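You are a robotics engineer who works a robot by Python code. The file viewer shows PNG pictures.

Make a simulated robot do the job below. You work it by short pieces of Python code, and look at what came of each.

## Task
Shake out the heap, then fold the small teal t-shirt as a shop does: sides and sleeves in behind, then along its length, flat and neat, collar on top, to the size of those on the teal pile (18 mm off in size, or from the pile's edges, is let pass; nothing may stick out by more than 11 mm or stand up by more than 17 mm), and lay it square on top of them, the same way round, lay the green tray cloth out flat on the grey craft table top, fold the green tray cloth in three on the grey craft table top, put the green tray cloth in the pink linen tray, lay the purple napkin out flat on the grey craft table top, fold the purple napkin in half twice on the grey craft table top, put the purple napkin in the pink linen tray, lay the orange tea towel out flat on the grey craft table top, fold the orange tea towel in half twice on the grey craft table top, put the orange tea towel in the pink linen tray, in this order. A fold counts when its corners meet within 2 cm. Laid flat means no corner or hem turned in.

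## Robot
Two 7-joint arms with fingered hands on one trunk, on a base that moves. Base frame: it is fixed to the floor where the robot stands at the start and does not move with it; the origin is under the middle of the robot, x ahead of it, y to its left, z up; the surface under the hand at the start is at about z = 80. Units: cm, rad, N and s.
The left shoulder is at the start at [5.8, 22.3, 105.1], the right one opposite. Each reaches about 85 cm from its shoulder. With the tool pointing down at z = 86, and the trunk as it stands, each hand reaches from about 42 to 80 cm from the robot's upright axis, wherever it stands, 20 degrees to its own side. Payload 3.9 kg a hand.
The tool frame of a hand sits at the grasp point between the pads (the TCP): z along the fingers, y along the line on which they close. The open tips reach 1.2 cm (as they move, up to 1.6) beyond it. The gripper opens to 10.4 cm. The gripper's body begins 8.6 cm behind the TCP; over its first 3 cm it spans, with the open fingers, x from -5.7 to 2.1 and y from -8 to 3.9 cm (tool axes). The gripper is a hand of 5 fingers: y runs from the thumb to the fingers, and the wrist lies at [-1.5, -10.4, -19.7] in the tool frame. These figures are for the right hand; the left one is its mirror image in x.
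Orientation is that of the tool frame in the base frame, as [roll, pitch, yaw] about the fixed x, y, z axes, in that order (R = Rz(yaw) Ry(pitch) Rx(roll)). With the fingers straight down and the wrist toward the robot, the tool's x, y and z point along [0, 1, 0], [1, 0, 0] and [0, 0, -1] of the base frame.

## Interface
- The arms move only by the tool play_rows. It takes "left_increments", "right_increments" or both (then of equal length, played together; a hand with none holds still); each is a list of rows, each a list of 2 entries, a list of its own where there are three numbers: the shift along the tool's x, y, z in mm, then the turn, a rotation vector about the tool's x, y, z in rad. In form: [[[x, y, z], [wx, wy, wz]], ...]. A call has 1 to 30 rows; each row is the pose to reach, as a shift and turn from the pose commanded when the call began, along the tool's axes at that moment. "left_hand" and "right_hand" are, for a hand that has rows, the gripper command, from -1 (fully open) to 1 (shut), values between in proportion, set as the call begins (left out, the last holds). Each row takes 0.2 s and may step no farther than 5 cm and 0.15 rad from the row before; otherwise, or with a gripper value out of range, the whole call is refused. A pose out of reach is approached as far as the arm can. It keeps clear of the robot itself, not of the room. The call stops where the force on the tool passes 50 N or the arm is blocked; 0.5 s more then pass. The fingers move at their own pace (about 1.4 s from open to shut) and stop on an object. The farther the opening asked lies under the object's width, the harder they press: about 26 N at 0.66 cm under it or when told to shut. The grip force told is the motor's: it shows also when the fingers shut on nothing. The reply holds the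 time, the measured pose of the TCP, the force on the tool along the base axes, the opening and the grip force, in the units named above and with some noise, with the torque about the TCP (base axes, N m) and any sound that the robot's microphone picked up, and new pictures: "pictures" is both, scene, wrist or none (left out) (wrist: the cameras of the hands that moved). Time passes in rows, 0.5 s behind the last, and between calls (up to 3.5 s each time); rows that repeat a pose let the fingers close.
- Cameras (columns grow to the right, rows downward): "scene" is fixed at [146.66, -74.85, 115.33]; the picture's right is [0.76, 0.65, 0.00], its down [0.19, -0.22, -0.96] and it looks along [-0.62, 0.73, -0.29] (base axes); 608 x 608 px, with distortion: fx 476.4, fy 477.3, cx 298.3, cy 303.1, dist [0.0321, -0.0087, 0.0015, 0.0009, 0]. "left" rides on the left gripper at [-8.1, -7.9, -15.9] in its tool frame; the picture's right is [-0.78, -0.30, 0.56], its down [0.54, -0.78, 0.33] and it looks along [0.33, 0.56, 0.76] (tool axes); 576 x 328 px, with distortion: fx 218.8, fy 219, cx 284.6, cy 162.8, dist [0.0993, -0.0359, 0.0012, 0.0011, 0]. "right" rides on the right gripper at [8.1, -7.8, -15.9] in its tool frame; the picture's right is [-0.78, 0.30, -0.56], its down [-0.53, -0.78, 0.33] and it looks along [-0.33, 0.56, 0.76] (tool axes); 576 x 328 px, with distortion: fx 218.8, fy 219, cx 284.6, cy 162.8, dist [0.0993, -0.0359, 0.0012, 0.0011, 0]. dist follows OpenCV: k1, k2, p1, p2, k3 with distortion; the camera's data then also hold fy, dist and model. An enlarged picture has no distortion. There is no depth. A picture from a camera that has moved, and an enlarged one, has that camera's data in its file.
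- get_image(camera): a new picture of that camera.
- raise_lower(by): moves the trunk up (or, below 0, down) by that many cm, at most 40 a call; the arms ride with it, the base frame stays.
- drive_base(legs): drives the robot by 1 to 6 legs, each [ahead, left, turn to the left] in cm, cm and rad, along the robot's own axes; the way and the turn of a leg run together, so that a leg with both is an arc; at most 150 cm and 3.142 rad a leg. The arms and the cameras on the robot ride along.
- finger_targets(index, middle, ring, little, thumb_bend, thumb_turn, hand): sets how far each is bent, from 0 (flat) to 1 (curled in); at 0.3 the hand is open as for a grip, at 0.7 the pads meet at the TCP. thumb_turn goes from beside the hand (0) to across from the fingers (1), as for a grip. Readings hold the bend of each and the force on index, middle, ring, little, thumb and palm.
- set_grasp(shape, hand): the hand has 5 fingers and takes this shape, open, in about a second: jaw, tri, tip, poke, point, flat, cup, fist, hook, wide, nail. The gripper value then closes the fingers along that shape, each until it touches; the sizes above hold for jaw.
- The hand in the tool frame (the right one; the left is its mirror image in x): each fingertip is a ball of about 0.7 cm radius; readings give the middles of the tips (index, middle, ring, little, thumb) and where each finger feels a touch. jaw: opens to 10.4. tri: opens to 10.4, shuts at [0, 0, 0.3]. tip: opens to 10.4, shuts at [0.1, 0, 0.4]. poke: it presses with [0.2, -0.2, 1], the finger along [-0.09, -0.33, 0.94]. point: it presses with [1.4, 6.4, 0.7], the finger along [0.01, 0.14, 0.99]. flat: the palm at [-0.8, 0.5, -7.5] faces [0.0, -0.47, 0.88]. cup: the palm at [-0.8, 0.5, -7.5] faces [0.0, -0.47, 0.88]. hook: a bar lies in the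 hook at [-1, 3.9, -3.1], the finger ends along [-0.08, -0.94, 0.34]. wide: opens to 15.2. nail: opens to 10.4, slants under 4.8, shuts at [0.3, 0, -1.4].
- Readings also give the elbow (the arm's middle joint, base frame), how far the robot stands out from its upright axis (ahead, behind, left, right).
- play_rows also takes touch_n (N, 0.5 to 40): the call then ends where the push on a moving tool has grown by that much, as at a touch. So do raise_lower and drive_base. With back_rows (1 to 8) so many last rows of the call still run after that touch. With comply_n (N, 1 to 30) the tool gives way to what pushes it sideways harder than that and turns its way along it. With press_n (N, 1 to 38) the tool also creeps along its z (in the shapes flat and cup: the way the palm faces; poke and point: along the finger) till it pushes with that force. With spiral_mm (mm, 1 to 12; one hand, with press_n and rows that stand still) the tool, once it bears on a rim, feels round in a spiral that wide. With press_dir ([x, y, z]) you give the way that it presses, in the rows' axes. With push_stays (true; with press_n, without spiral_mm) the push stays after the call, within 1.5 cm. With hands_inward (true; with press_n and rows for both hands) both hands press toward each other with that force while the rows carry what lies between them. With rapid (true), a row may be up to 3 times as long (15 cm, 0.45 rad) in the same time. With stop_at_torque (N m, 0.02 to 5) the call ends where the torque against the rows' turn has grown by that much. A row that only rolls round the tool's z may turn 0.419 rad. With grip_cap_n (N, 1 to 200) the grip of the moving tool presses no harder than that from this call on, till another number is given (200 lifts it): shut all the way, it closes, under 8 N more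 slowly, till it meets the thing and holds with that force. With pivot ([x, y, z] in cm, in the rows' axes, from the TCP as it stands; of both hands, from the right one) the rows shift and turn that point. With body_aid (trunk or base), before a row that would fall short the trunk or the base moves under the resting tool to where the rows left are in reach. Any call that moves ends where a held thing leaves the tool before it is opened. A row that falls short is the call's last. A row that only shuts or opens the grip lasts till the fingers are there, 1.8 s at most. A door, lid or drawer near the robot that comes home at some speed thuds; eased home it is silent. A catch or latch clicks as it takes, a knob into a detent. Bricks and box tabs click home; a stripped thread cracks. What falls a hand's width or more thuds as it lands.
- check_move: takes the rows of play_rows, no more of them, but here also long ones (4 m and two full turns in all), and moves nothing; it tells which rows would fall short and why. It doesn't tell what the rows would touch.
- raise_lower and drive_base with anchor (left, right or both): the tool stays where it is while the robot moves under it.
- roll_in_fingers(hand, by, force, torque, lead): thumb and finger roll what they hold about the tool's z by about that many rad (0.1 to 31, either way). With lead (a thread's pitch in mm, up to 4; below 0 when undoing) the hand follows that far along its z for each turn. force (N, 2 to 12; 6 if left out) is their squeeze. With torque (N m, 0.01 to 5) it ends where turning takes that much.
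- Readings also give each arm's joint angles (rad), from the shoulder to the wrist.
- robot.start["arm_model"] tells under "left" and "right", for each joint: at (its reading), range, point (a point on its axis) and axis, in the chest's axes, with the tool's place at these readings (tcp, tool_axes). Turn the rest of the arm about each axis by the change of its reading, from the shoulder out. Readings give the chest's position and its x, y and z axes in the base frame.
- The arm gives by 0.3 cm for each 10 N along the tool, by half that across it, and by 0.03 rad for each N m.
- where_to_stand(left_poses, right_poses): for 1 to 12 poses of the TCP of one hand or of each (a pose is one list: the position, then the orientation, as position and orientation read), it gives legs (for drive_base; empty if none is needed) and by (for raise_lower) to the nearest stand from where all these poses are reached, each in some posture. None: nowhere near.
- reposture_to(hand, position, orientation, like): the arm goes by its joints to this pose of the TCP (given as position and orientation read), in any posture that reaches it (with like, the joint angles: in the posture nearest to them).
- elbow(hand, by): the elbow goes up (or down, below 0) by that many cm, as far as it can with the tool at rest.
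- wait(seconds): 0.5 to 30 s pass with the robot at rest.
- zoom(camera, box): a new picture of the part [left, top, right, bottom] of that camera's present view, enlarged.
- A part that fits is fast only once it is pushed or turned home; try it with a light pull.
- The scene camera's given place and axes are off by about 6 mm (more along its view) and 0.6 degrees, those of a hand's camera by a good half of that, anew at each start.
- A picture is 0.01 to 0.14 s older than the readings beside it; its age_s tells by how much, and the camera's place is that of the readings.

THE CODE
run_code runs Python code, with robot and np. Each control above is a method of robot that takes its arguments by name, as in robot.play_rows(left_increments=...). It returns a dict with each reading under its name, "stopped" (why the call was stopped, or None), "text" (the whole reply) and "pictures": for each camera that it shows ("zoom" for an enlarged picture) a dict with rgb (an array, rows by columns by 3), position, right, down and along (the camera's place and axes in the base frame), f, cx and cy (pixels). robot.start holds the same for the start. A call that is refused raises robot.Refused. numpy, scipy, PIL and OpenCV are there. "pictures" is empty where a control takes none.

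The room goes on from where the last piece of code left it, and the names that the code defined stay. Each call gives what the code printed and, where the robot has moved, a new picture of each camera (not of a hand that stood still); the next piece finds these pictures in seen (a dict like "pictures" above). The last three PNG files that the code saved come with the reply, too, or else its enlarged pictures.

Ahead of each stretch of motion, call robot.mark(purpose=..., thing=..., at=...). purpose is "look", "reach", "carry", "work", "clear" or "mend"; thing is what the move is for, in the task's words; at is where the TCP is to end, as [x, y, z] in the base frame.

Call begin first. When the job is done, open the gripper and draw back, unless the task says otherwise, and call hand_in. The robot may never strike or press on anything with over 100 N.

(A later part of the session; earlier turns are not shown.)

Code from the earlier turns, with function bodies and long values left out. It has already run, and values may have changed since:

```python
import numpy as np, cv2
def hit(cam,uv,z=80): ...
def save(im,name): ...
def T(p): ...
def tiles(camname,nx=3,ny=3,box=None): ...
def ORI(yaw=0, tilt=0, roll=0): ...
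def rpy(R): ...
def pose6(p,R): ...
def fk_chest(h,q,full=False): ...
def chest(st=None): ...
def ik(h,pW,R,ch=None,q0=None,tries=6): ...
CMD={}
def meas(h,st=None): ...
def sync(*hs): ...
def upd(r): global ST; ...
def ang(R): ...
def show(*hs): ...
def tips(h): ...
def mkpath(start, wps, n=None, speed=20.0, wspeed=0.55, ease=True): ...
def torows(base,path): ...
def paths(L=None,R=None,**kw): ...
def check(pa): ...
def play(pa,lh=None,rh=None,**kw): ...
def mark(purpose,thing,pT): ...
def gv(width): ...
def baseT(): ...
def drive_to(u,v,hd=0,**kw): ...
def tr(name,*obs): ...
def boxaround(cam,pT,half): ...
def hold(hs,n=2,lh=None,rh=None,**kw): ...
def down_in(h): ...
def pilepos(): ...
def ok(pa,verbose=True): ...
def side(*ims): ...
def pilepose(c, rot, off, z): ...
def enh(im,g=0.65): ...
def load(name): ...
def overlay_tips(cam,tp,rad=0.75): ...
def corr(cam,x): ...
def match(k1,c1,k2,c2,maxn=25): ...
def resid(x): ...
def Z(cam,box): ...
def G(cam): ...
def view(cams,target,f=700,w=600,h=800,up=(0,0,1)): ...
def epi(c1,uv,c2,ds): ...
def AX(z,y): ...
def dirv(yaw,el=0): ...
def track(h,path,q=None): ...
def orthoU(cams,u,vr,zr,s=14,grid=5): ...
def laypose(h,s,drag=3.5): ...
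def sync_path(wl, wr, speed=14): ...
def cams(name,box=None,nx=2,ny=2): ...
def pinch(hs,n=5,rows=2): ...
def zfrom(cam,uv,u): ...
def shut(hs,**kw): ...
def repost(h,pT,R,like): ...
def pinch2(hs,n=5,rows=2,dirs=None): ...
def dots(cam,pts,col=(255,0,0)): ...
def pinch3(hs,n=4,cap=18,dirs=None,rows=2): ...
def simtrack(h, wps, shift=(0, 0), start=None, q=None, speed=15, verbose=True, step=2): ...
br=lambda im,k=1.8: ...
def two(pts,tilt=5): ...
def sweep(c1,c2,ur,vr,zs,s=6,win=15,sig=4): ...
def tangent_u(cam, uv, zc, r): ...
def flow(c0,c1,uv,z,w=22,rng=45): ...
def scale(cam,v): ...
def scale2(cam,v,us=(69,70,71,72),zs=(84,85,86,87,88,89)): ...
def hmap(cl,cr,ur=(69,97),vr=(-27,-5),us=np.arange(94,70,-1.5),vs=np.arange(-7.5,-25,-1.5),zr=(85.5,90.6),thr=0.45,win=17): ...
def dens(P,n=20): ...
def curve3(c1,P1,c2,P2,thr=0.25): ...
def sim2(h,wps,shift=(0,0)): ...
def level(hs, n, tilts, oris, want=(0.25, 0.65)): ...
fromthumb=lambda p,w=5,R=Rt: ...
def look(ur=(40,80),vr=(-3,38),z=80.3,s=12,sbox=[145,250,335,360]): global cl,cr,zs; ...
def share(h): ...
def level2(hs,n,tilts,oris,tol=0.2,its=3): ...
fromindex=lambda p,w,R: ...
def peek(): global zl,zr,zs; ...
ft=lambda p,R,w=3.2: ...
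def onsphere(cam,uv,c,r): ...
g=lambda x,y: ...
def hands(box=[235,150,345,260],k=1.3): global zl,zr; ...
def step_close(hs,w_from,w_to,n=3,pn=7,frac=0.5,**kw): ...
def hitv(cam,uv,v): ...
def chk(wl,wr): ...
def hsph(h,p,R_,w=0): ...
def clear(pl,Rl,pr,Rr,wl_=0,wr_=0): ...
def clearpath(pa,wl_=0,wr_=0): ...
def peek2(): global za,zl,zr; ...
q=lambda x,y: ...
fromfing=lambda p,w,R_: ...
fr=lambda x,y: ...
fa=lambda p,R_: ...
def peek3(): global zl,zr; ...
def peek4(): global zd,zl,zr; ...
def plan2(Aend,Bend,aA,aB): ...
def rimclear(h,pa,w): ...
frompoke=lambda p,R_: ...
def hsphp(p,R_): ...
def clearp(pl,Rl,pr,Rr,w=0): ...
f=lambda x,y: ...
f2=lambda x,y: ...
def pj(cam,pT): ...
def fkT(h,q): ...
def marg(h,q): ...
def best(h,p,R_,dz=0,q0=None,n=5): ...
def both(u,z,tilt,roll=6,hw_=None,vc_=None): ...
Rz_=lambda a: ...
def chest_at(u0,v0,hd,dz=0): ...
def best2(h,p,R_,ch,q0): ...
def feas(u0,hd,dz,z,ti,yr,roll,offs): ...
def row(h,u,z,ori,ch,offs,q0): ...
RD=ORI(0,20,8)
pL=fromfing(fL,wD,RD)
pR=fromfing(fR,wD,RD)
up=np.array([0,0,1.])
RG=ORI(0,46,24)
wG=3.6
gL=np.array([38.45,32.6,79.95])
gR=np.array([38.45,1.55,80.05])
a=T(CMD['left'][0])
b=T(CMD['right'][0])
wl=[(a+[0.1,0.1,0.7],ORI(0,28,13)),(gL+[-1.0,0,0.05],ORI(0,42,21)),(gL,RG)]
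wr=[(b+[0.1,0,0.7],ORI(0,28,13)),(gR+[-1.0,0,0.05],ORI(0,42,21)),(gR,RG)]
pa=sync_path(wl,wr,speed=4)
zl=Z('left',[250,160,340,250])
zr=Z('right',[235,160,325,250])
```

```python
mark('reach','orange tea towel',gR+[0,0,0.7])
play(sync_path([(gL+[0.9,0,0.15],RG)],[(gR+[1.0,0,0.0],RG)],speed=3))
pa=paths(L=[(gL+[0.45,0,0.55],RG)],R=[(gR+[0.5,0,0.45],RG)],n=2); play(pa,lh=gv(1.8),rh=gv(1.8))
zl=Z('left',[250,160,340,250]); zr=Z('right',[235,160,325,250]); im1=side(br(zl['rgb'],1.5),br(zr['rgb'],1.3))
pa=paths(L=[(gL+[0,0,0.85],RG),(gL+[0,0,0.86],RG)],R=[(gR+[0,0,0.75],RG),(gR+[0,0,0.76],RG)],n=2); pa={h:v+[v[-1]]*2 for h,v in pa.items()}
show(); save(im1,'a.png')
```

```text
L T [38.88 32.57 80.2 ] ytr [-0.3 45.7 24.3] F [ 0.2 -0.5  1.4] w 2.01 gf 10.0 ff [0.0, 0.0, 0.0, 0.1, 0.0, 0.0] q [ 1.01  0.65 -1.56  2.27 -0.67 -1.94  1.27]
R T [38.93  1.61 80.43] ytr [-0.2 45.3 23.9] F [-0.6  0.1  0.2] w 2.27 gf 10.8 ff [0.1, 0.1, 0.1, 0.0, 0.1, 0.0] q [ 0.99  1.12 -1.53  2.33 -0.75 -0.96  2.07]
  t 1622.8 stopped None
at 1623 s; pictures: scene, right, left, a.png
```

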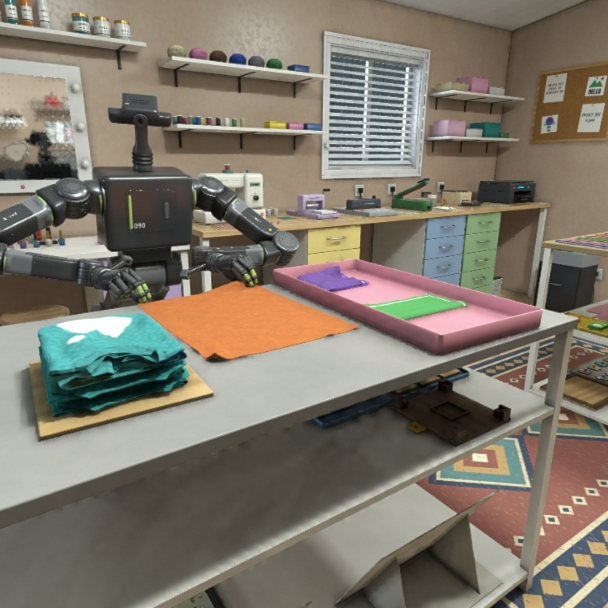

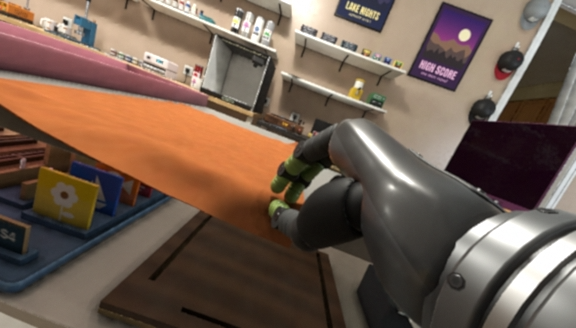

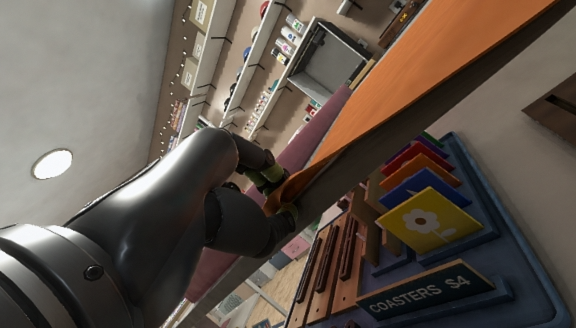

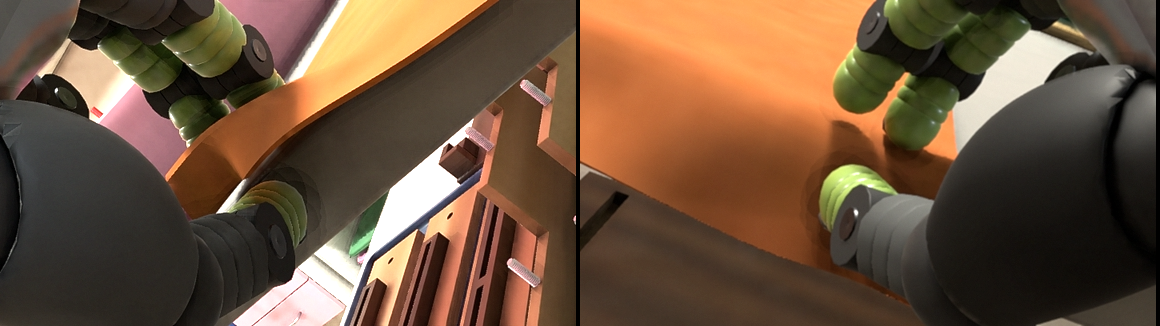

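```python
print(np.round(tips('left')[[0,1,4]],1).tolist(),np.round(tips('right')[[0,1,4]],1).tolist())
zl=Z('left',[230,140,360,270]); zr=Z('right',[200,150,330,280]); zs=Z('scene',[120,275,170,325])
save(side(br(zl['rgb'],1.5),br(zr['rgb'],1.3)),'a.png'); save(br(zs['rgb'],1.3),'b.png')
for uv in [(100,150),(200,200),(300,243)]:
    print([np.round(zfrom(zr,uv,u),1).tolist() for u in (37,38,39)])
```

```text
[[40.4, 32.0, 80.8], [40.0, 33.5, 81.6], [38.0, 32.7, 79.1]] [[40.2, 2.6, 81.7], [40.7, 1.0, 81.2], [37.8, 1.7, 78.9]]
[[37.0, 8.2, 77.8], [38.0, 8.6, 77.3], [39.0, 8.9, 76.7]]
[[37.0, 4.7, 77.5], [38.0, 4.8, 76.9], [39.0, 5.0, 76.3]]
[[37.0, 1.2, 77.3], [38.0, 1.2, 76.7], [39.0, 1.1, 76.1]]
at 1624 s; pictures: a.png, b.png
```

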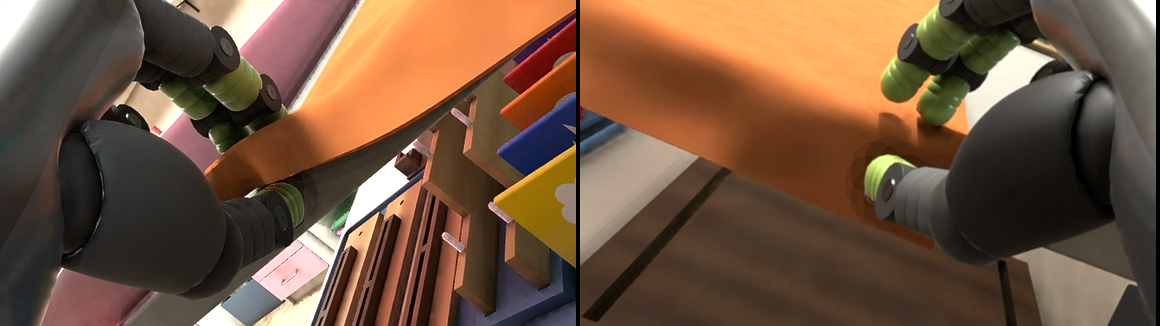

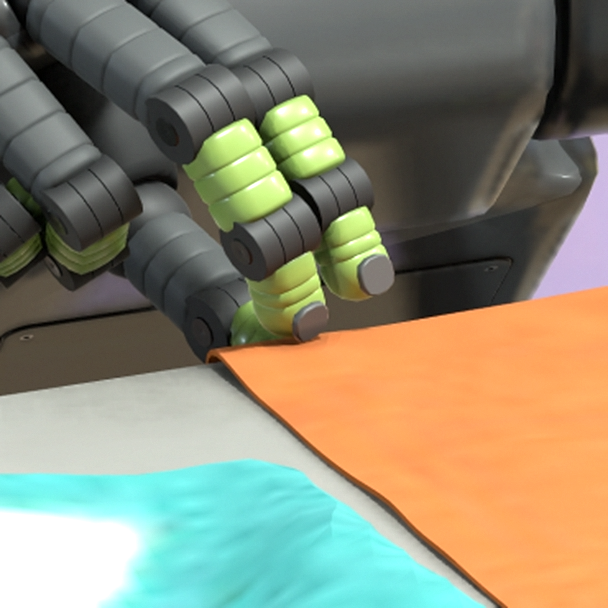

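```python
mark('mend','orange tea towel',gR)
fR=tips('right')[[0,1]].mean(0); pRo=fromfing(fR,5.2,RG); print(np.round(fR,1),np.round(pRo,1))
pa=paths(L=[(gL+[-0.2,0,0.9],RG)],R=[(pRo,RG)],n=2); pa={h:v+[v[-1]]*2 for h,v in pa.items()}
play(pa,lh=1,rh=gv(5.2),grip_cap_n=10.5); show()
zl=Z('left',[230,140,360,270]); zr=Z('right',[200,150,330,280]); save(side(br(zl['rgb'],1.5),br(zr['rgb'],1.3)),'a.png')
for uv in [(100,150),(200,200),(300,243)]: pass
```

```text
[40.4  1.8 81.4] [37.9  1.6 79.3]
L T [38.21 32.68 80.7 ] ytr [-0.3 45.9 24.2] F [0.7 0.1 3.1] w 0.76 gf 10.1 ff [0.0, 0.1, 0.0, 0.1, 0.0, 0.0] q [ 0.95  0.65 -1.51  2.3  -0.71 -1.93  1.22]
R T [37.69  1.53 79.23] ytr [-0.2 45.3 23.9] F [ 0.6  0.4 -0.3] w 5.15 gf 0.0 ff [0.0, 0.0, 0.0, 0.0, 0.0, 0.0] q [ 0.95  1.12 -1.55  2.33 -0.81 -0.97  2.1 ]
  t 1625.5 stopped None
at 1626 s; pictures: scene, right, left, a.png
```

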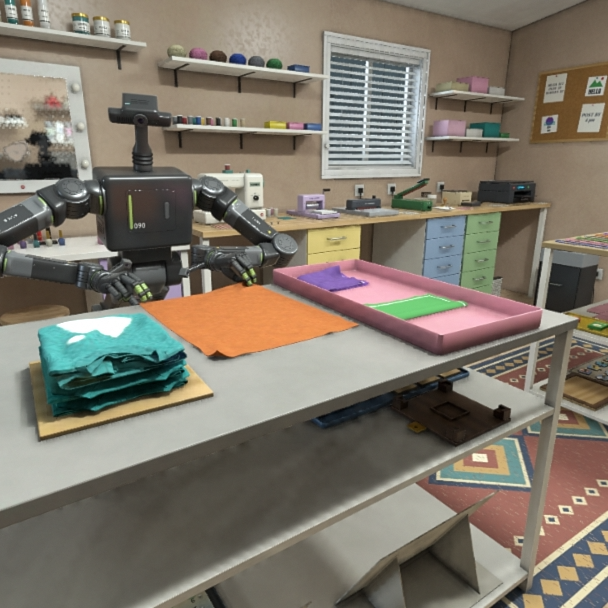

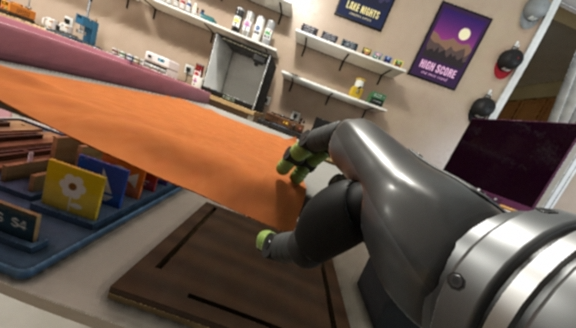

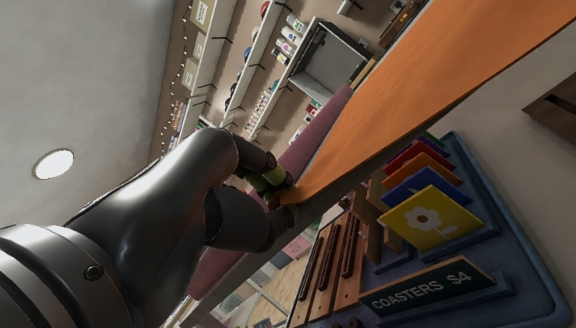

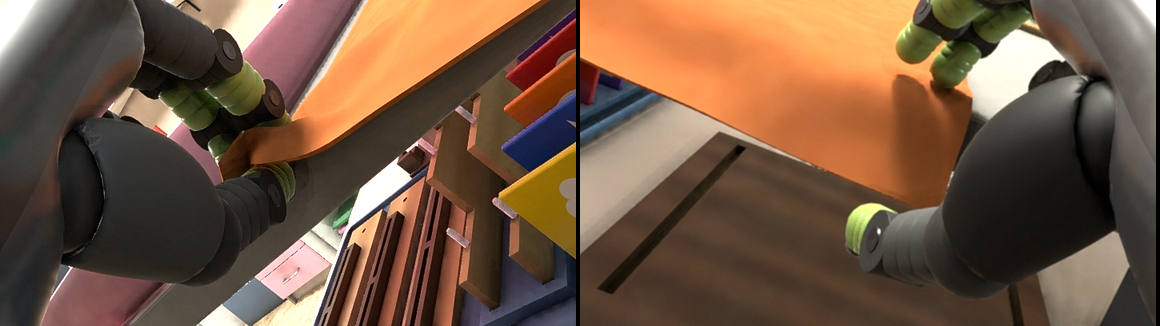

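```python
play(paths(L=[(gL+[-0.4,0,2.2],RG),(gL+[-0.4,0,3.5],RG)],speed=3),lh=1,grip_cap_n=10.5); show()
zl=Z('left',[230,140,360,270]); zr=Z('right',[200,150,330,280]); save(side(br(zl['rgb'],1.5),br(zr['rgb'],1.3)),'a.png')
print(np.round(T(hit(zr,(392,100),80.1)),1))
for v in (-0.6,0,0.6): print(v,np.round(hitv(zr,(365,205),v),1))
for u in (36.5,37,37.5,38): print(u,np.round(zfrom(zr,(300,195),u),1))
```

```text
L T [38.03 32.74 83.14] ytr [-0.5 46.2 24.5] F [ 0.2 -0.  -0.6] w 0.72 gf 10.5 ff [0.1, 0.0, 0.1, 0.0, 0.1, 0.0] q [ 0.82  0.62 -1.31  2.36 -0.77 -1.87  1.04]
R T [37.7   1.52 79.25] ytr [-0.2 45.3 23.9] F [-0.1 -0.1 -0.3] w 5.15 gf 0.0 ff [0.0, 0.1, 0.0, 0.0, 0.0, 0.0] q [ 0.95  1.12 -1.55  2.33 -0.81 -0.97  2.1 ]
  t 1627.2 stopped None
[41.7 -0.5 80.1]
-0.6 [38.4 -0.6 77. ]
0 [34.8  0.  78.8]
0.6 [31.1  0.6 80.5]
36.5 [36.5  1.8 77.4]
37 [37.   1.8 77.2]
37.5 [37.5  1.7 76.9]
38 [38.   1.7 76.7]
at 1627 s; pictures: scene, left, a.png
```

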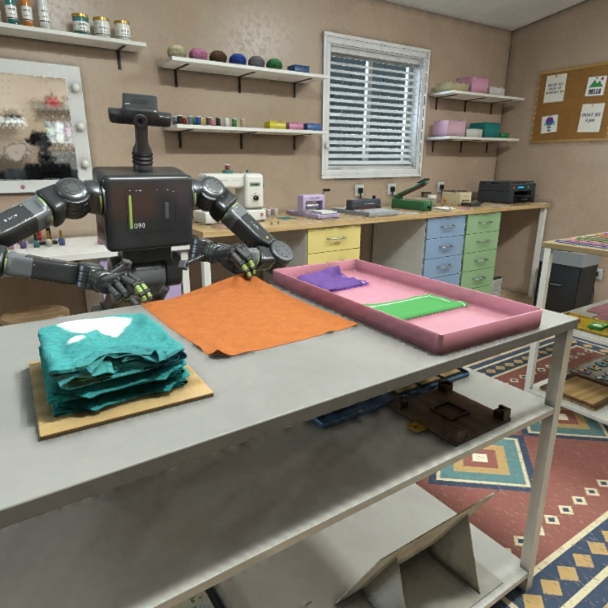

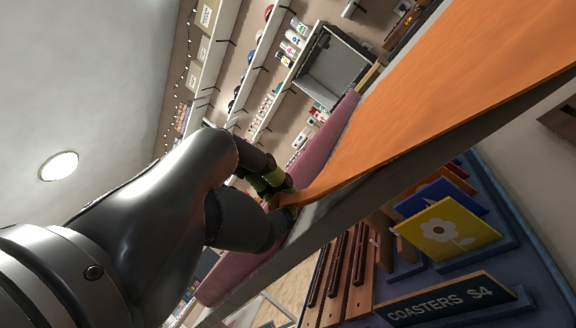

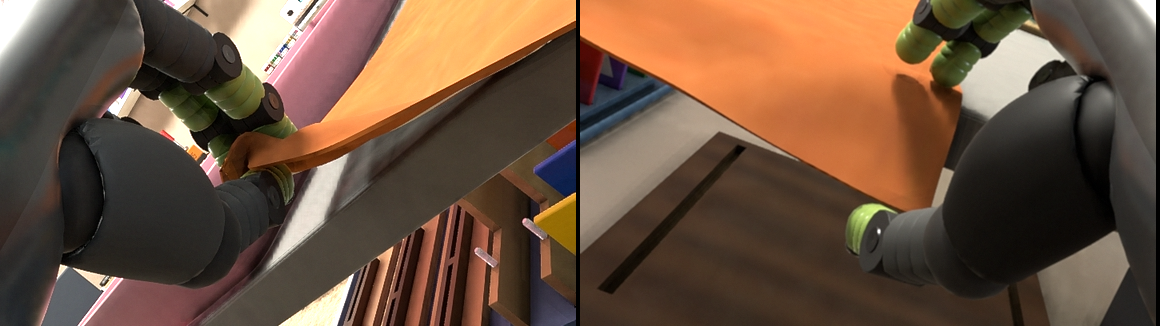

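```python
p0=T(CMD['right'][0])
S,r_=hsph('right',p0+[3,0,-0.4],RG,5.2); print([(np.round(s,1).tolist(),float(rr)) for s,rr in zip(S,r_) if s[0]+rr>39.5 and s[2]-rr<81.5])
play(paths(R=[(p0+[0,0.5,-0.15],RG)],n=1))
hold(['right'],3,press_n=2,press_dir=down_in('right')); p1=T(CMD['right'][0])
play(paths(R=[(p1+[1.9,0,0],RG)],speed=3),press_n=2,press_dir=down_in('right')); show('right'); print(np.round(tips('right'),1).tolist())
zl=Z('left',[250,160,340,250]); zr=Z('right',[200,150,330,280]); save(side(br(zl['rgb'],1.6),br(zr['rgb'],1.3)),'a.png')
```

```text
[([43.1, 2.5, 81.3], 0.8), ([43.6, 0.9, 80.8], 0.8), ([38.8, 1.7, 76.3], 0.8), ([40.9, -2.3, 81.9], 1.1), ([40.6, -4.0, 81.6], 1.1)]
R T [39.56  2.19 78.84] ytr [ 0.2 46.3 24.2] F [-0.8 -0.4  2. ] w 5.24 gf 0.0 ff [0.0, 0.0, 0.0, 0.1, 0.1, 0.1] q [ 0.96  1.08 -1.52  2.26 -0.82 -0.93  2.12]
  t 1630.2 stopped None
[[41.9, 3.2, 81.2], [42.4, 1.5, 80.8], [36.2, -2.4, 81.1], [36.1, -3.7, 81.2], [37.4, 2.3, 76.2]]
at 1630 s; pictures: scene, right, a.png
```

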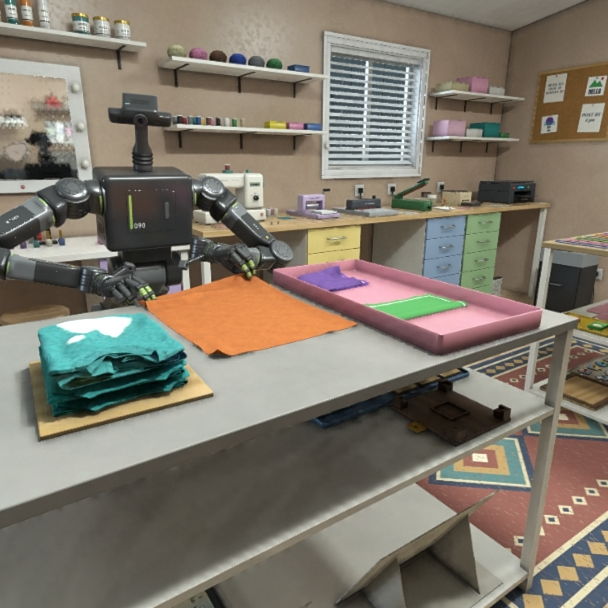

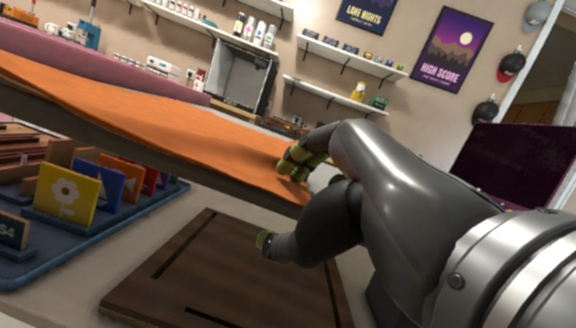

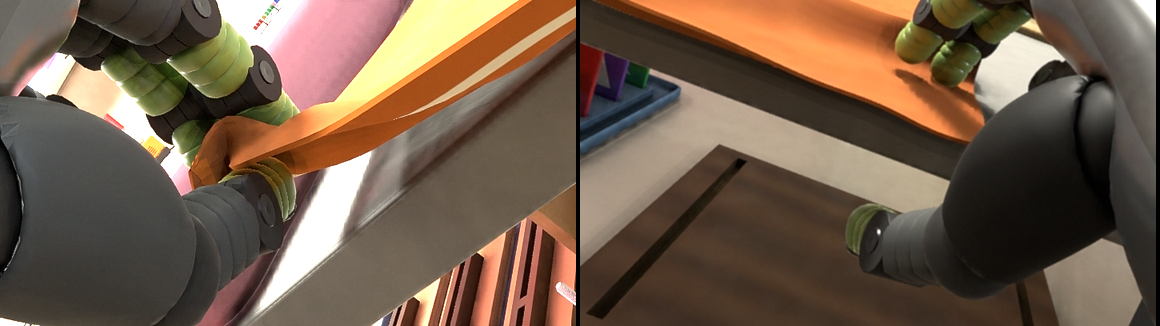

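```python
zr=Z('right',[250,165,330,225]); save(br(zr['rgb'],1.5),'a.png'); print(zr['rgb'].shape)
for u in (39.0,39.4,39.8): print(u,[pj(zr,(u,v,z)).tolist() for v,z in ((4,77),(0.5,77),(4,80),(0.5,80))])
```

```text
(326, 576, 3)
39.0 [[79.7, 281.8], [287.9, 361.7], [142.9, 109.1], [357.1, 190.9]]
39.4 [[85.1, 271.9], [289.2, 350.2], [147.2, 102.6], [356.9, 182.6]]
39.8 [[90.4, 262.4], [290.3, 339.1], [151.3, 96.3], [356.7, 174.7]]
at 1630 s; pictures: a.png
```

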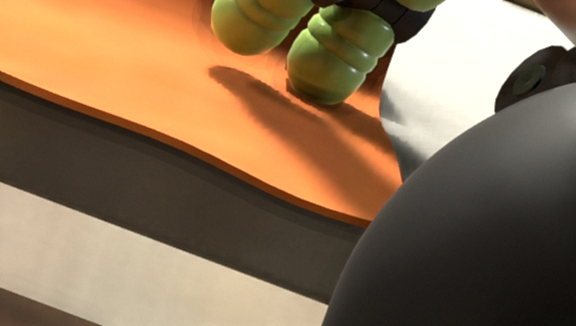

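```python
for u in (37.5,38,38.5,39): print(u,np.round(zfrom(zr,(255,183),u),1),np.round(zfrom(zr,(365,224),u),1))
print(np.round(T(hit(zr,(402,172),80.0)),1))
th=tips('right')[4]; print(np.round(th,2))
mark('reach','orange tea towel',(39.5,2.2,81.7))
wr=[(fromthumb((38.2,2.3,77.0),5.2,RG),RG),(fromthumb((38.65,2.3,78.4),5.2,RG),RG),(fromthumb((38.7,2.3,80.0),5.2,RG),RG)]
pa=paths(R=wr,speed=3.5)
if ok(pa): play(pa)
show('right'); print(np.round(tips('right')[4],2))
zr=Z('right',[200,170,330,280]); zs=Z('scene',[120,275,170,325]); save(side(br(zr['rgb'],1.4),br(zs['rgb'],1.3)),'a.png')
```

```text
37.5 [37.5  2.1 80. ] [37.5  0.4 80.1]
38 [38.   2.  79.9] [38.   0.3 79.9]
38.5 [38.5  2.  79.7] [38.5  0.3 79.7]
39 [39.   2.  79.5] [39.   0.2 79.6]
[40.9 -0.3 80. ]
[37.43  2.29 76.24]
OK
R T [41.    2.16 82.48] ytr [-0.5 46.  24.2] F [ 0.1 -0.4  0.4] w 5.2 gf 0.0 ff [0.0, 0.0, 0.0, 0.0, 0.0, 0.0] q [ 1.03  1.1  -1.48  2.31 -0.65 -0.93  2.02]
  t 1632.2 stopped None
[38.86  2.3  79.89]
at 1632 s; pictures: scene, right, a.png
```

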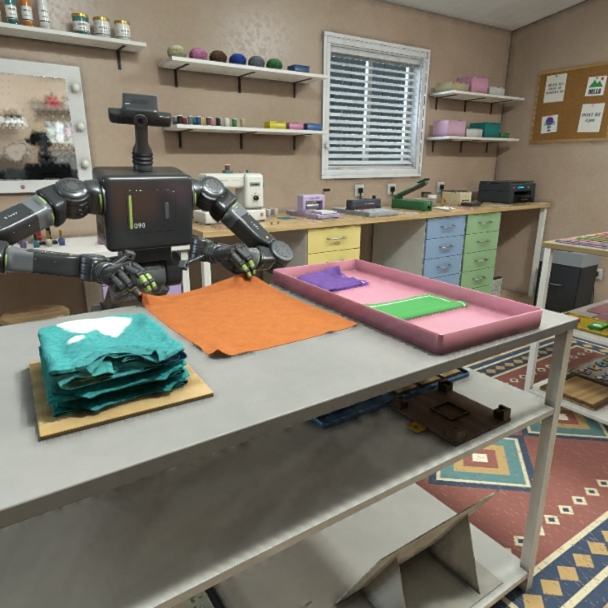

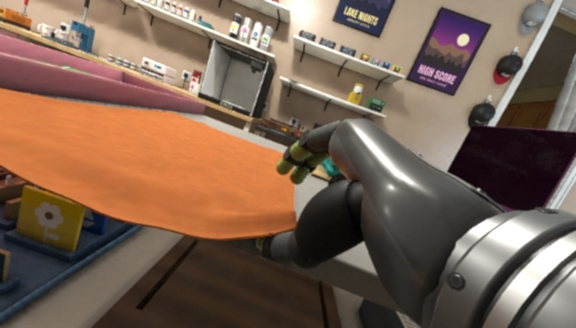

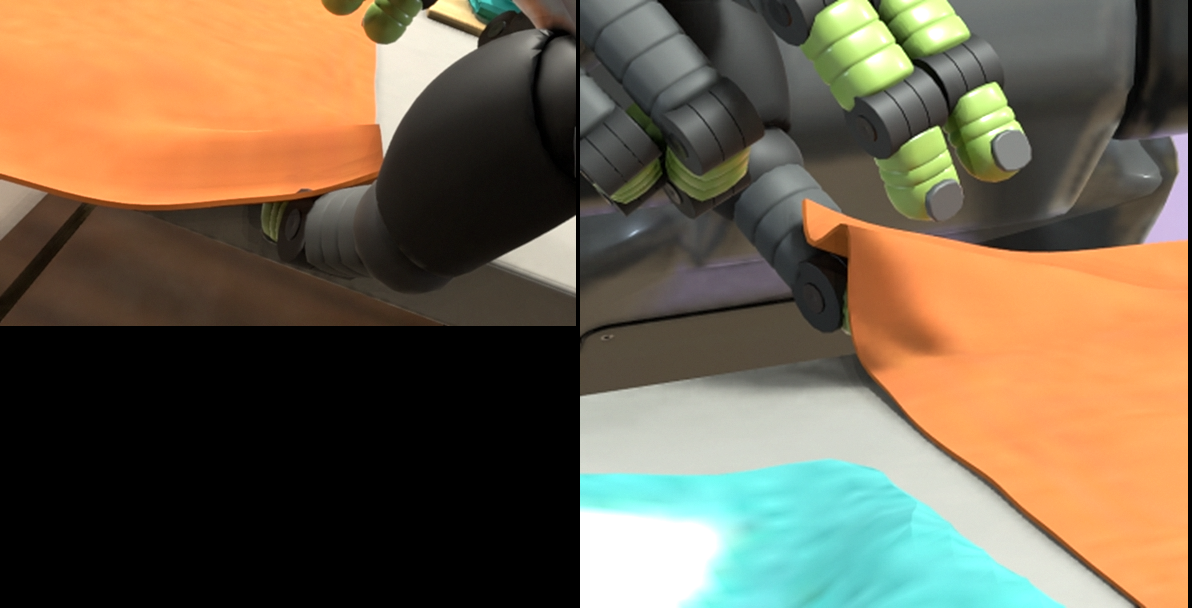

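```python
tr('tip',(zs,(225,200)),(zr,(383,170))); tr('crease',(zs,(268,226)),(zr,(379,124))); tr('dip',(zs,(228,243)),(zr,(383,165))); tr('foot',(zs,(278,358)),(zr,(376,110)))
z2=Z('scene',[132,284,157,309]); z3=Z('right',[265,195,315,245]); save(side(br(z2['rgb'],1.3),br(z3['rgb'],1.3)),'a.png')
```

```text
tip [37.44  0.63 82.57] [0.01 0.01]
crease [40.1   0.79 82.59] [0.01 0.01]
dip [38.9   0.35 82.02] [0.1 0.1]
foot [44.79  0.03 81.12] [0.44 0.44]
at 1632 s; pictures: a.png
```

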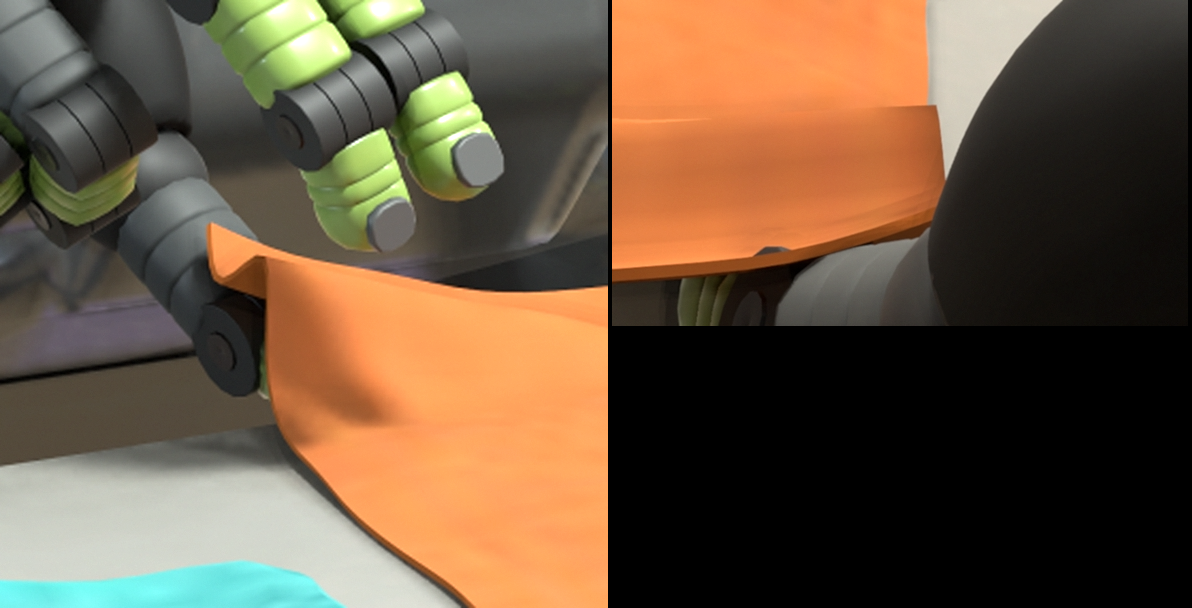

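```python
thL=tips('left')[4]; print(np.round(thL,2))
pLo=fromthumb(thL,2.4,RG)
pa=paths(L=[(pLo,RG)],R=[(np.array([40.15,2.3,82.45]),RG)],n=2); play(pa,lh=gv(2.4),rh=gv(2.6))
pa=paths(R=[(np.array([39.3,2.45,82.4]),RG)],n=2); pa={h:v+[v[-1]]*2 for h,v in pa.items()}; play(pa,rh=1,grip_cap_n=10.5); show()
zl=Z('left',[250,160,340,250]); zr=Z('right',[235,160,325,250]); save(side(br(zl['rgb'],1.6),br(zr['rgb'],1.3)),'a.png')
z1=Z('scene',[130,280,165,315]); z2=Z('scene',[225,255,265,295]); save(side(br(z1['rgb'],1.3),br(z2['rgb'],1.3)),'b.png')
```

```text
[37.93 32.74 82.82]
L T [39.15 32.86 84.07] ytr [-0.4 46.2 24.4] F [-0.9 -0.2 -0.1] w 2.38 gf 0.1 ff [0.0, 0.0, 0.1, 0.0, 0.0, 0.2] q [ 0.79  0.6  -1.23  2.35 -0.76 -1.82  0.98]
R T [39.27  2.37 82.34] ytr [-0.4 46.  24.1] F [-0.4  0.6 -0.4] w 0.1 gf 0.0 ff [0.0, 0.1, 0.1, 0.0, 0.0, 0.0] q [ 1.    1.1  -1.48  2.36 -0.68 -0.96  2.01]
  t 1634.4 stopped None
at 1635 s; pictures: scene, right, left, a.png, b.png
```

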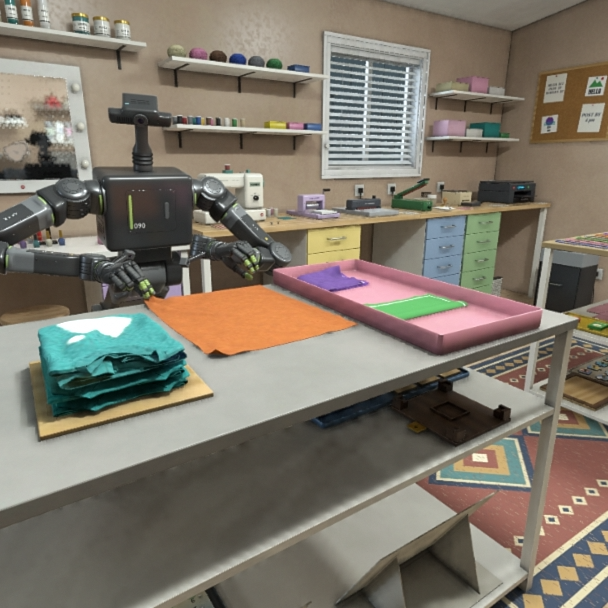

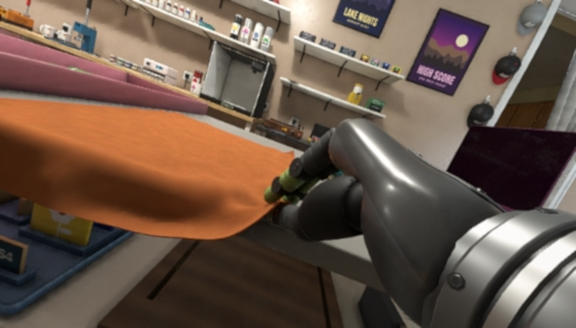

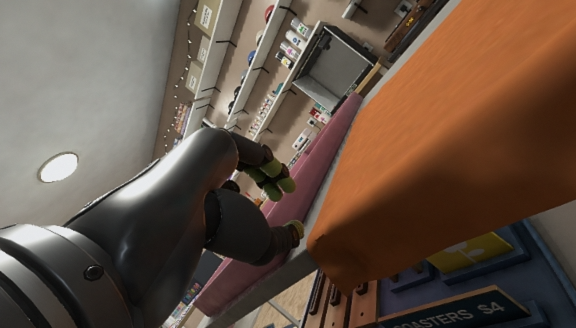

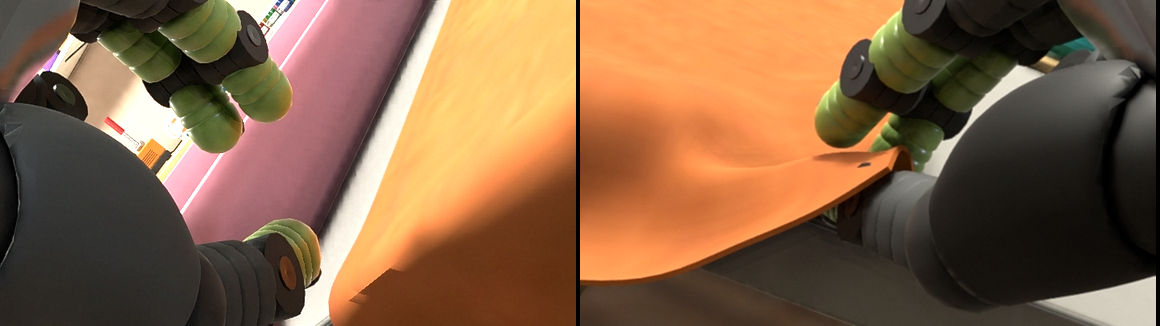

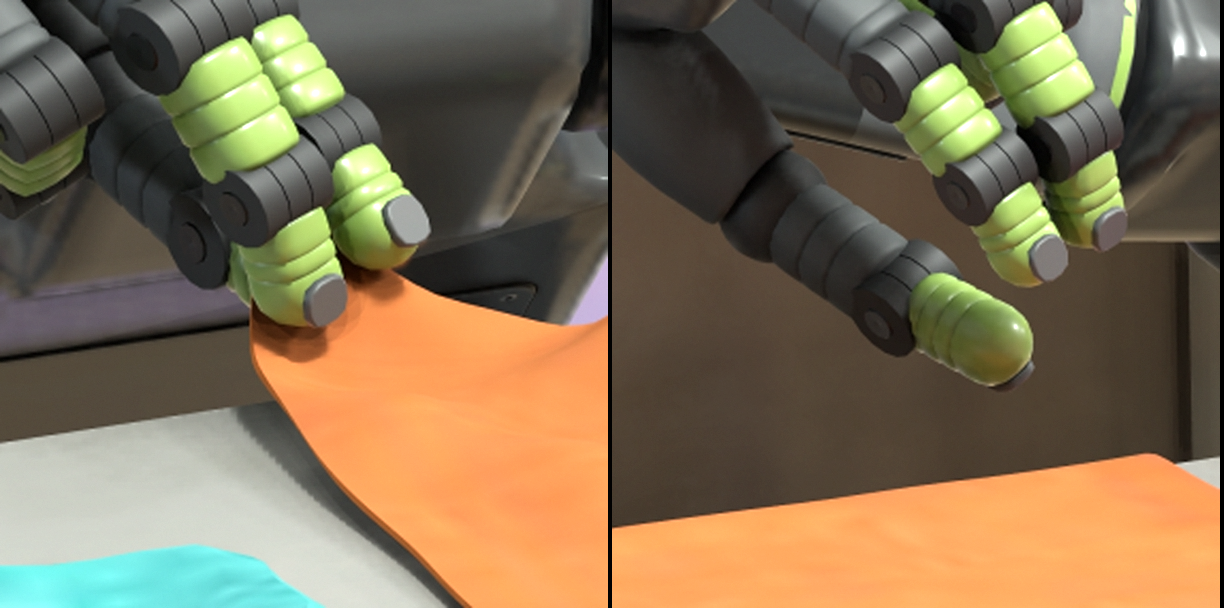

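```python
hold(['right'],2,rh=1,grip_cap_n=10.5); show('right')
zl=Z('left',[280,190,440,328]); zr=Z('right',[235,160,325,250]); cr=G('right'); save(side(br(zl['rgb'],1.6),br(zr['rgb'],1.3)),'a.png')
cl=G('left'); save(br(cl['rgb'],1.5),'b.png')
```

```text
R T [39.28  2.37 82.35] ytr [-0.4 46.  24.1] F [ 0.1 -0.7  0.6] w 0.0 gf 10.8 ff [0.0, 0.1, 0.0, 0.0, 0.0, 0.1] q [ 1.    1.1  -1.48  2.36 -0.68 -0.96  2.01]
  t 1636.3 stopped None
at 1636 s; pictures: scene, a.png, b.png
```

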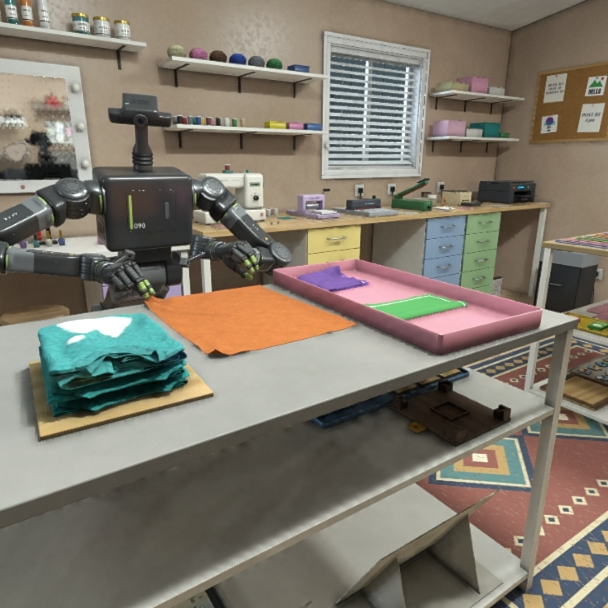

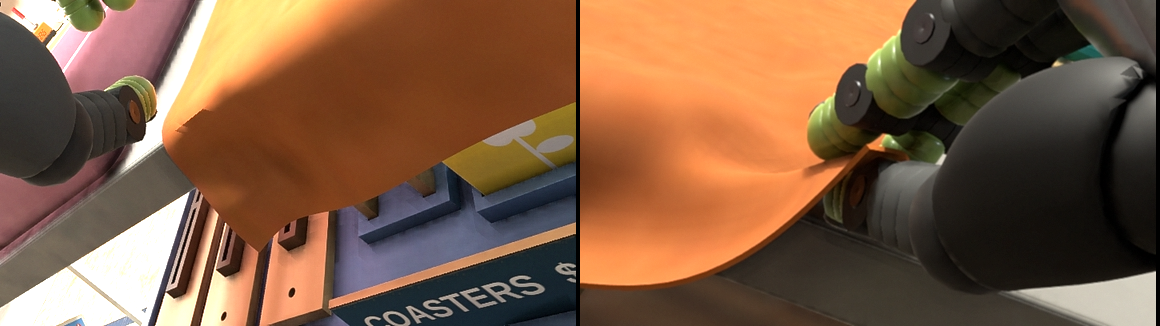

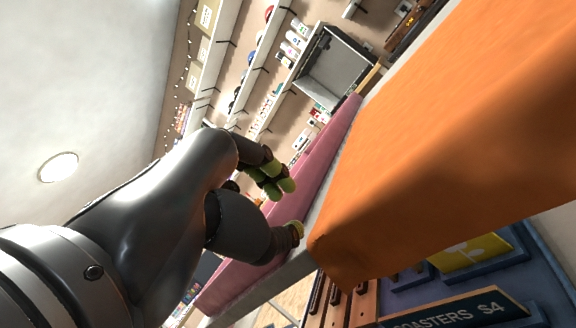

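```python
print(np.round(T(hit(zl,(163,135),80.1)),1),np.round(T(hit(zl,(190,62),80.2)),1), np.round(zfrom(zl,(165,143),39.8),1))
for v in (33.5,34,34.5): print(v,np.round(hitv(zl,(257,250),v),1))
for u in (37,38,39): print(u,np.round(zfrom(zl,(257,250),u),1),np.round(zfrom(zl,(330,210),u),1))
```

```text
[39.8 35.6 80.1] [44.1 35.6 80.2] [39.8 35.9 79.8]
33.5 [36.8 33.5 76.4]
34 [37.1 34.  76.1]
34.5 [37.5 34.5 75.7]
37 [37.  33.8 76.2] [37.  30.2 76.5]
38 [38.  35.2 75.3] [38.  31.2 75.6]
39 [39.  36.6 74.4] [39.  32.2 74.7]
at 1636 s; pictures: none, as the robot has not moved
```

```python
wL=6.2; pf=fromfing((40.3,33.4,81.35),wL,RG); print(np.round(pf,1))
mark('mend','orange tea towel',pf+[3.2,0,0])
wl=[(pf+[-0.8,0,2.2],RG),(pf,RG)]
S,r_=hsph('left',pf+[3.2,0,-0.3],RG,wL); print([(np.round(s,1).tolist(),float(rr)) for s,rr in zip(S,r_) if s[0]+rr>39.0 and s[2]-rr<81.5]); print(rimclear('left',paths(L=wl+[(pf+[3.2,0,-0.3],RG)],speed=5),wL))
pa=paths(L=wl,speed=5)
if ok(pa):
    play(pa,lh=gv(wL)); hold(['left'],3,press_n=2,press_dir=down_in('left')); p1=T(CMD['left'][0]); print(np.round(tips('left'),1).tolist())
    play(paths(L=[(p1+[3.1,0,0],RG)],speed=3),press_n=2,press_dir=down_in('left')); show('left'); print(np.round(tips('left'),1).tolist())
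    zl=Z('left',[240,130,360,270]); zs=Z('scene',[225,260,275,310]); save(side(br(zl['rgb'],1.6),br(zs['rgb'],1.3)),'a.png')
```

```text
[37.4 33.2 78.8]
[([43.7, 32.7, 80.8], 0.8), ([43.2, 34.2, 81.3], 0.8)]
3.2
OK
[[40.5, 32.8, 80.8], [39.9, 34.3, 81.1], [32.5, 33.4, 82.1], [31.6, 34.2, 82.8], [34.8, 33.6, 75.4]]
L T [40.39 33.35 78.55] ytr [ 0.3 45.9 23.7] F [0.  0.3 2.6] w 6.16 gf 0.1 ff [0.0, 0.1, 0.1, 0.0, 0.0, 0.0] q [ 0.61  0.6  -1.13  2.21 -0.85 -1.63  1.07]
  t 1641.6 stopped None
[[43.6, 32.7, 80.8], [43.0, 34.3, 81.2], [35.6, 33.4, 82.2], [34.7, 34.2, 83.0], [37.9, 33.5, 75.5]]
at 1642 s; pictures: scene, left, a.png
```

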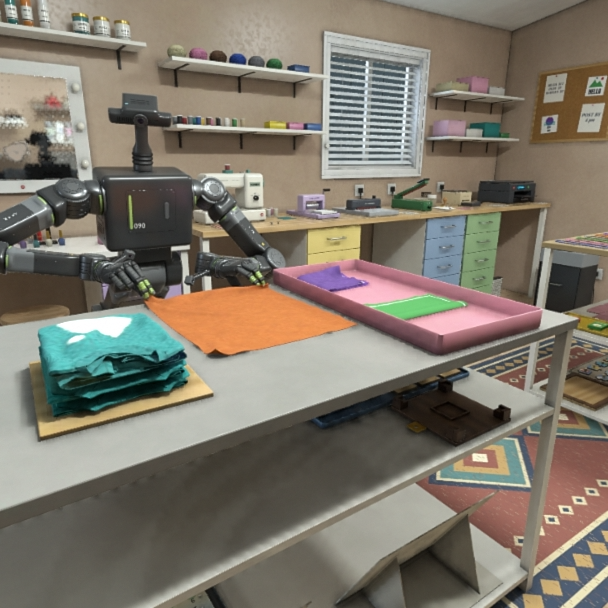

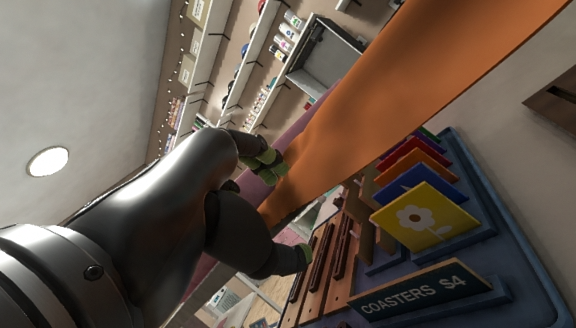

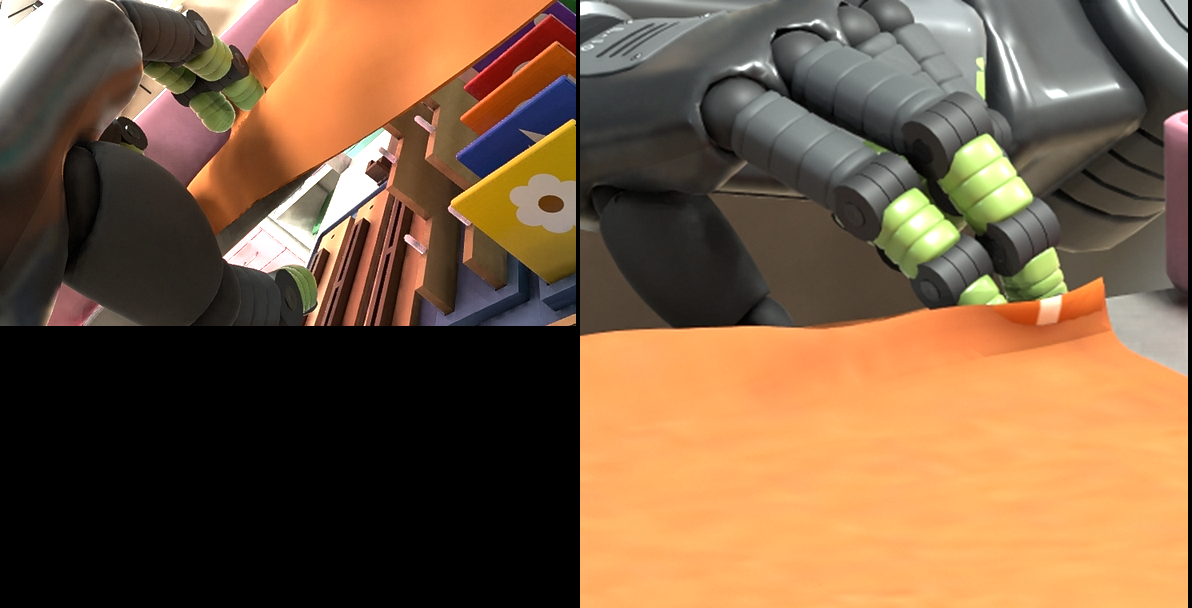

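```python
for u in (37.5,38,38.5,39): print(u,np.round(zfrom(zl,(250,207),u),1),np.round(zfrom(zl,(216,233),u),1))
wl=[(fromthumb((38.7,33.5,76.3),wL,RG),RG),(fromthumb((38.8,33.5,78.2),wL,RG),RG),(fromthumb((38.8,33.5,80.2),wL,RG),RG)]
pa=paths(L=wl,speed=3.5); print(rimclear('left',pa,wL))
mark('reach','orange tea towel',(39.3,33.5,82))
if ok(pa): play(pa)
show('left'); print(np.round(tips('left')[4],2))
zl=Z('left',[250,170,370,290]); zs=Z('scene',[230,260,275,305]); save(side(br(zl['rgb'],1.6),br(zs['rgb'],1.3)),'a.png')
```

```text
37.5 [37.5 31.1 78.7] [37.5 33.1 78.9]
38 [38.  31.7 78.6] [38.  33.8 78.8]
38.5 [38.5 32.2 78.5] [38.5 34.4 78.7]
39 [39.  32.8 78.4] [39.  35.1 78.6]
1.9
OK
L T [41.31 33.46 83.05] ytr [-0.4 45.7 24.4] F [-0.9 -0.6 -0.3] w 6.13 gf 0.0 ff [0.1, 0.0, 0.1, 0.0, 0.7, 0.0] q [ 0.68  0.58 -1.08  2.28 -0.76 -1.68  0.95]
  t 1643.8 stopped None
[38.77 33.6  80.04]
at 1644 s; pictures: scene, left, a.png
```

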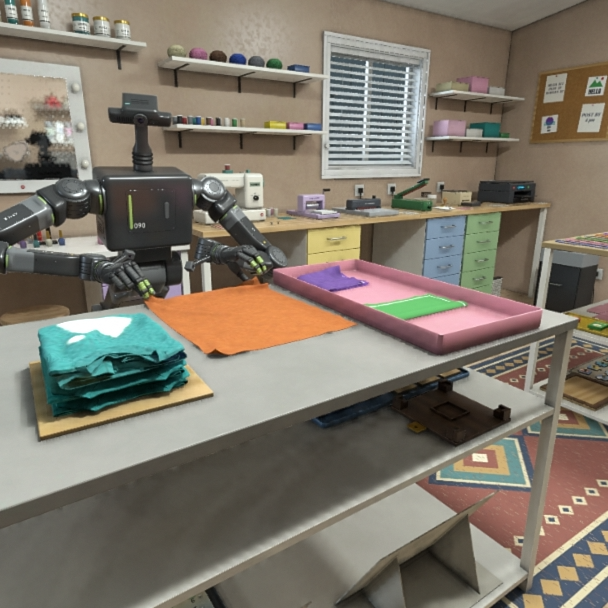

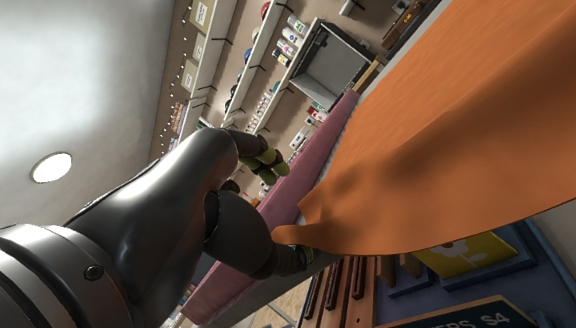

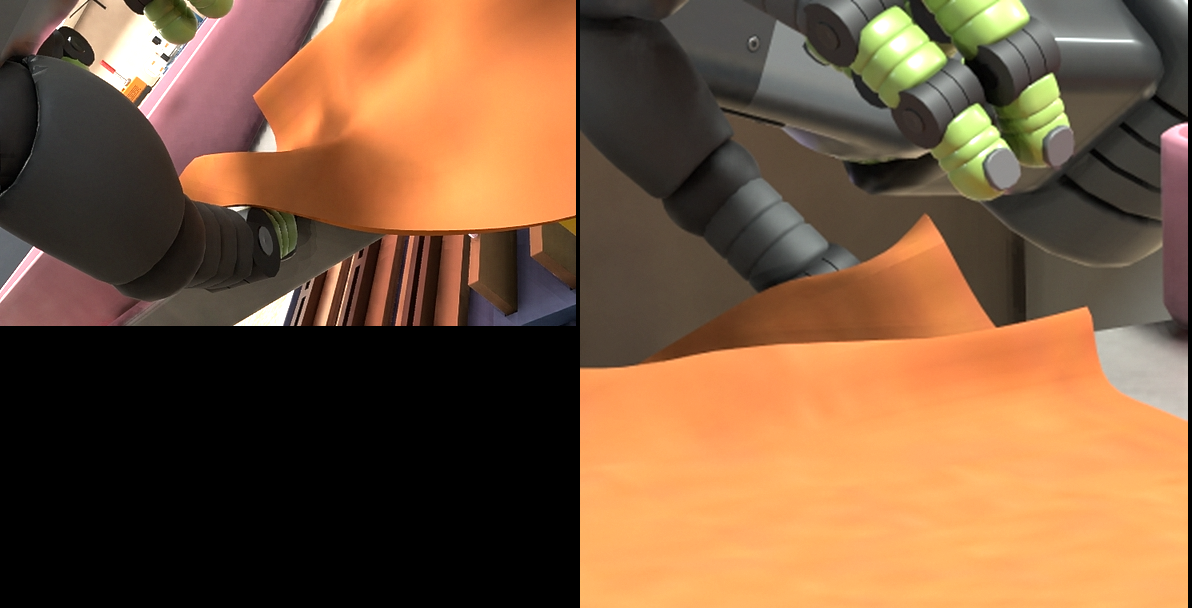

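```python
play(paths(L=[(fromthumb((38.9,33.5,80.5),3.4,RG),RG)],n=2),lh=gv(3.4))
play(paths(L=[(fromthumb((39.0,33.5,80.85),1.4,RG),RG)],n=2),lh=gv(1.4))
zl=Z('left',[250,160,340,250]); im=br(zl['rgb'],1.6)
pa=paths(L=[(np.array([39.25,33.5,81.6]),RG)],n=2); pa={h:v+[v[-1]]*3 for h,v in pa.items()}; play(pa,lh=1,grip_cap_n=10.5); show()
zl=Z('left',[250,160,340,250]); save(side(im,br(zl['rgb'],1.6)),'a.png'); z2=Z('scene',[230,260,275,305]); save(br(z2['rgb'],1.3),'b.png')
```

```text
L T [39.4  33.45 81.45] ytr [-0.4 45.7 24.4] F [-0.4 -0.7  0.3] w 0.0 gf 10.8 ff [0.1, 0.1, 0.0, 0.0, 0.0, 0.0] q [ 0.63  0.6  -1.11  2.3  -0.83 -1.69  0.98]
R T [39.27  2.37 82.35] ytr [-0.4 46.  24. ] F [0.1 0.1 0.3] w 0.0 gf 10.7 ff [0.1, 0.1, 0.1, 0.1, 0.0, 0.0] q [ 1.    1.1  -1.48  2.35 -0.68 -0.96  2.01]
  t 1647.3 stopped None
at 1648 s; pictures: scene, left, a.png, b.png
```

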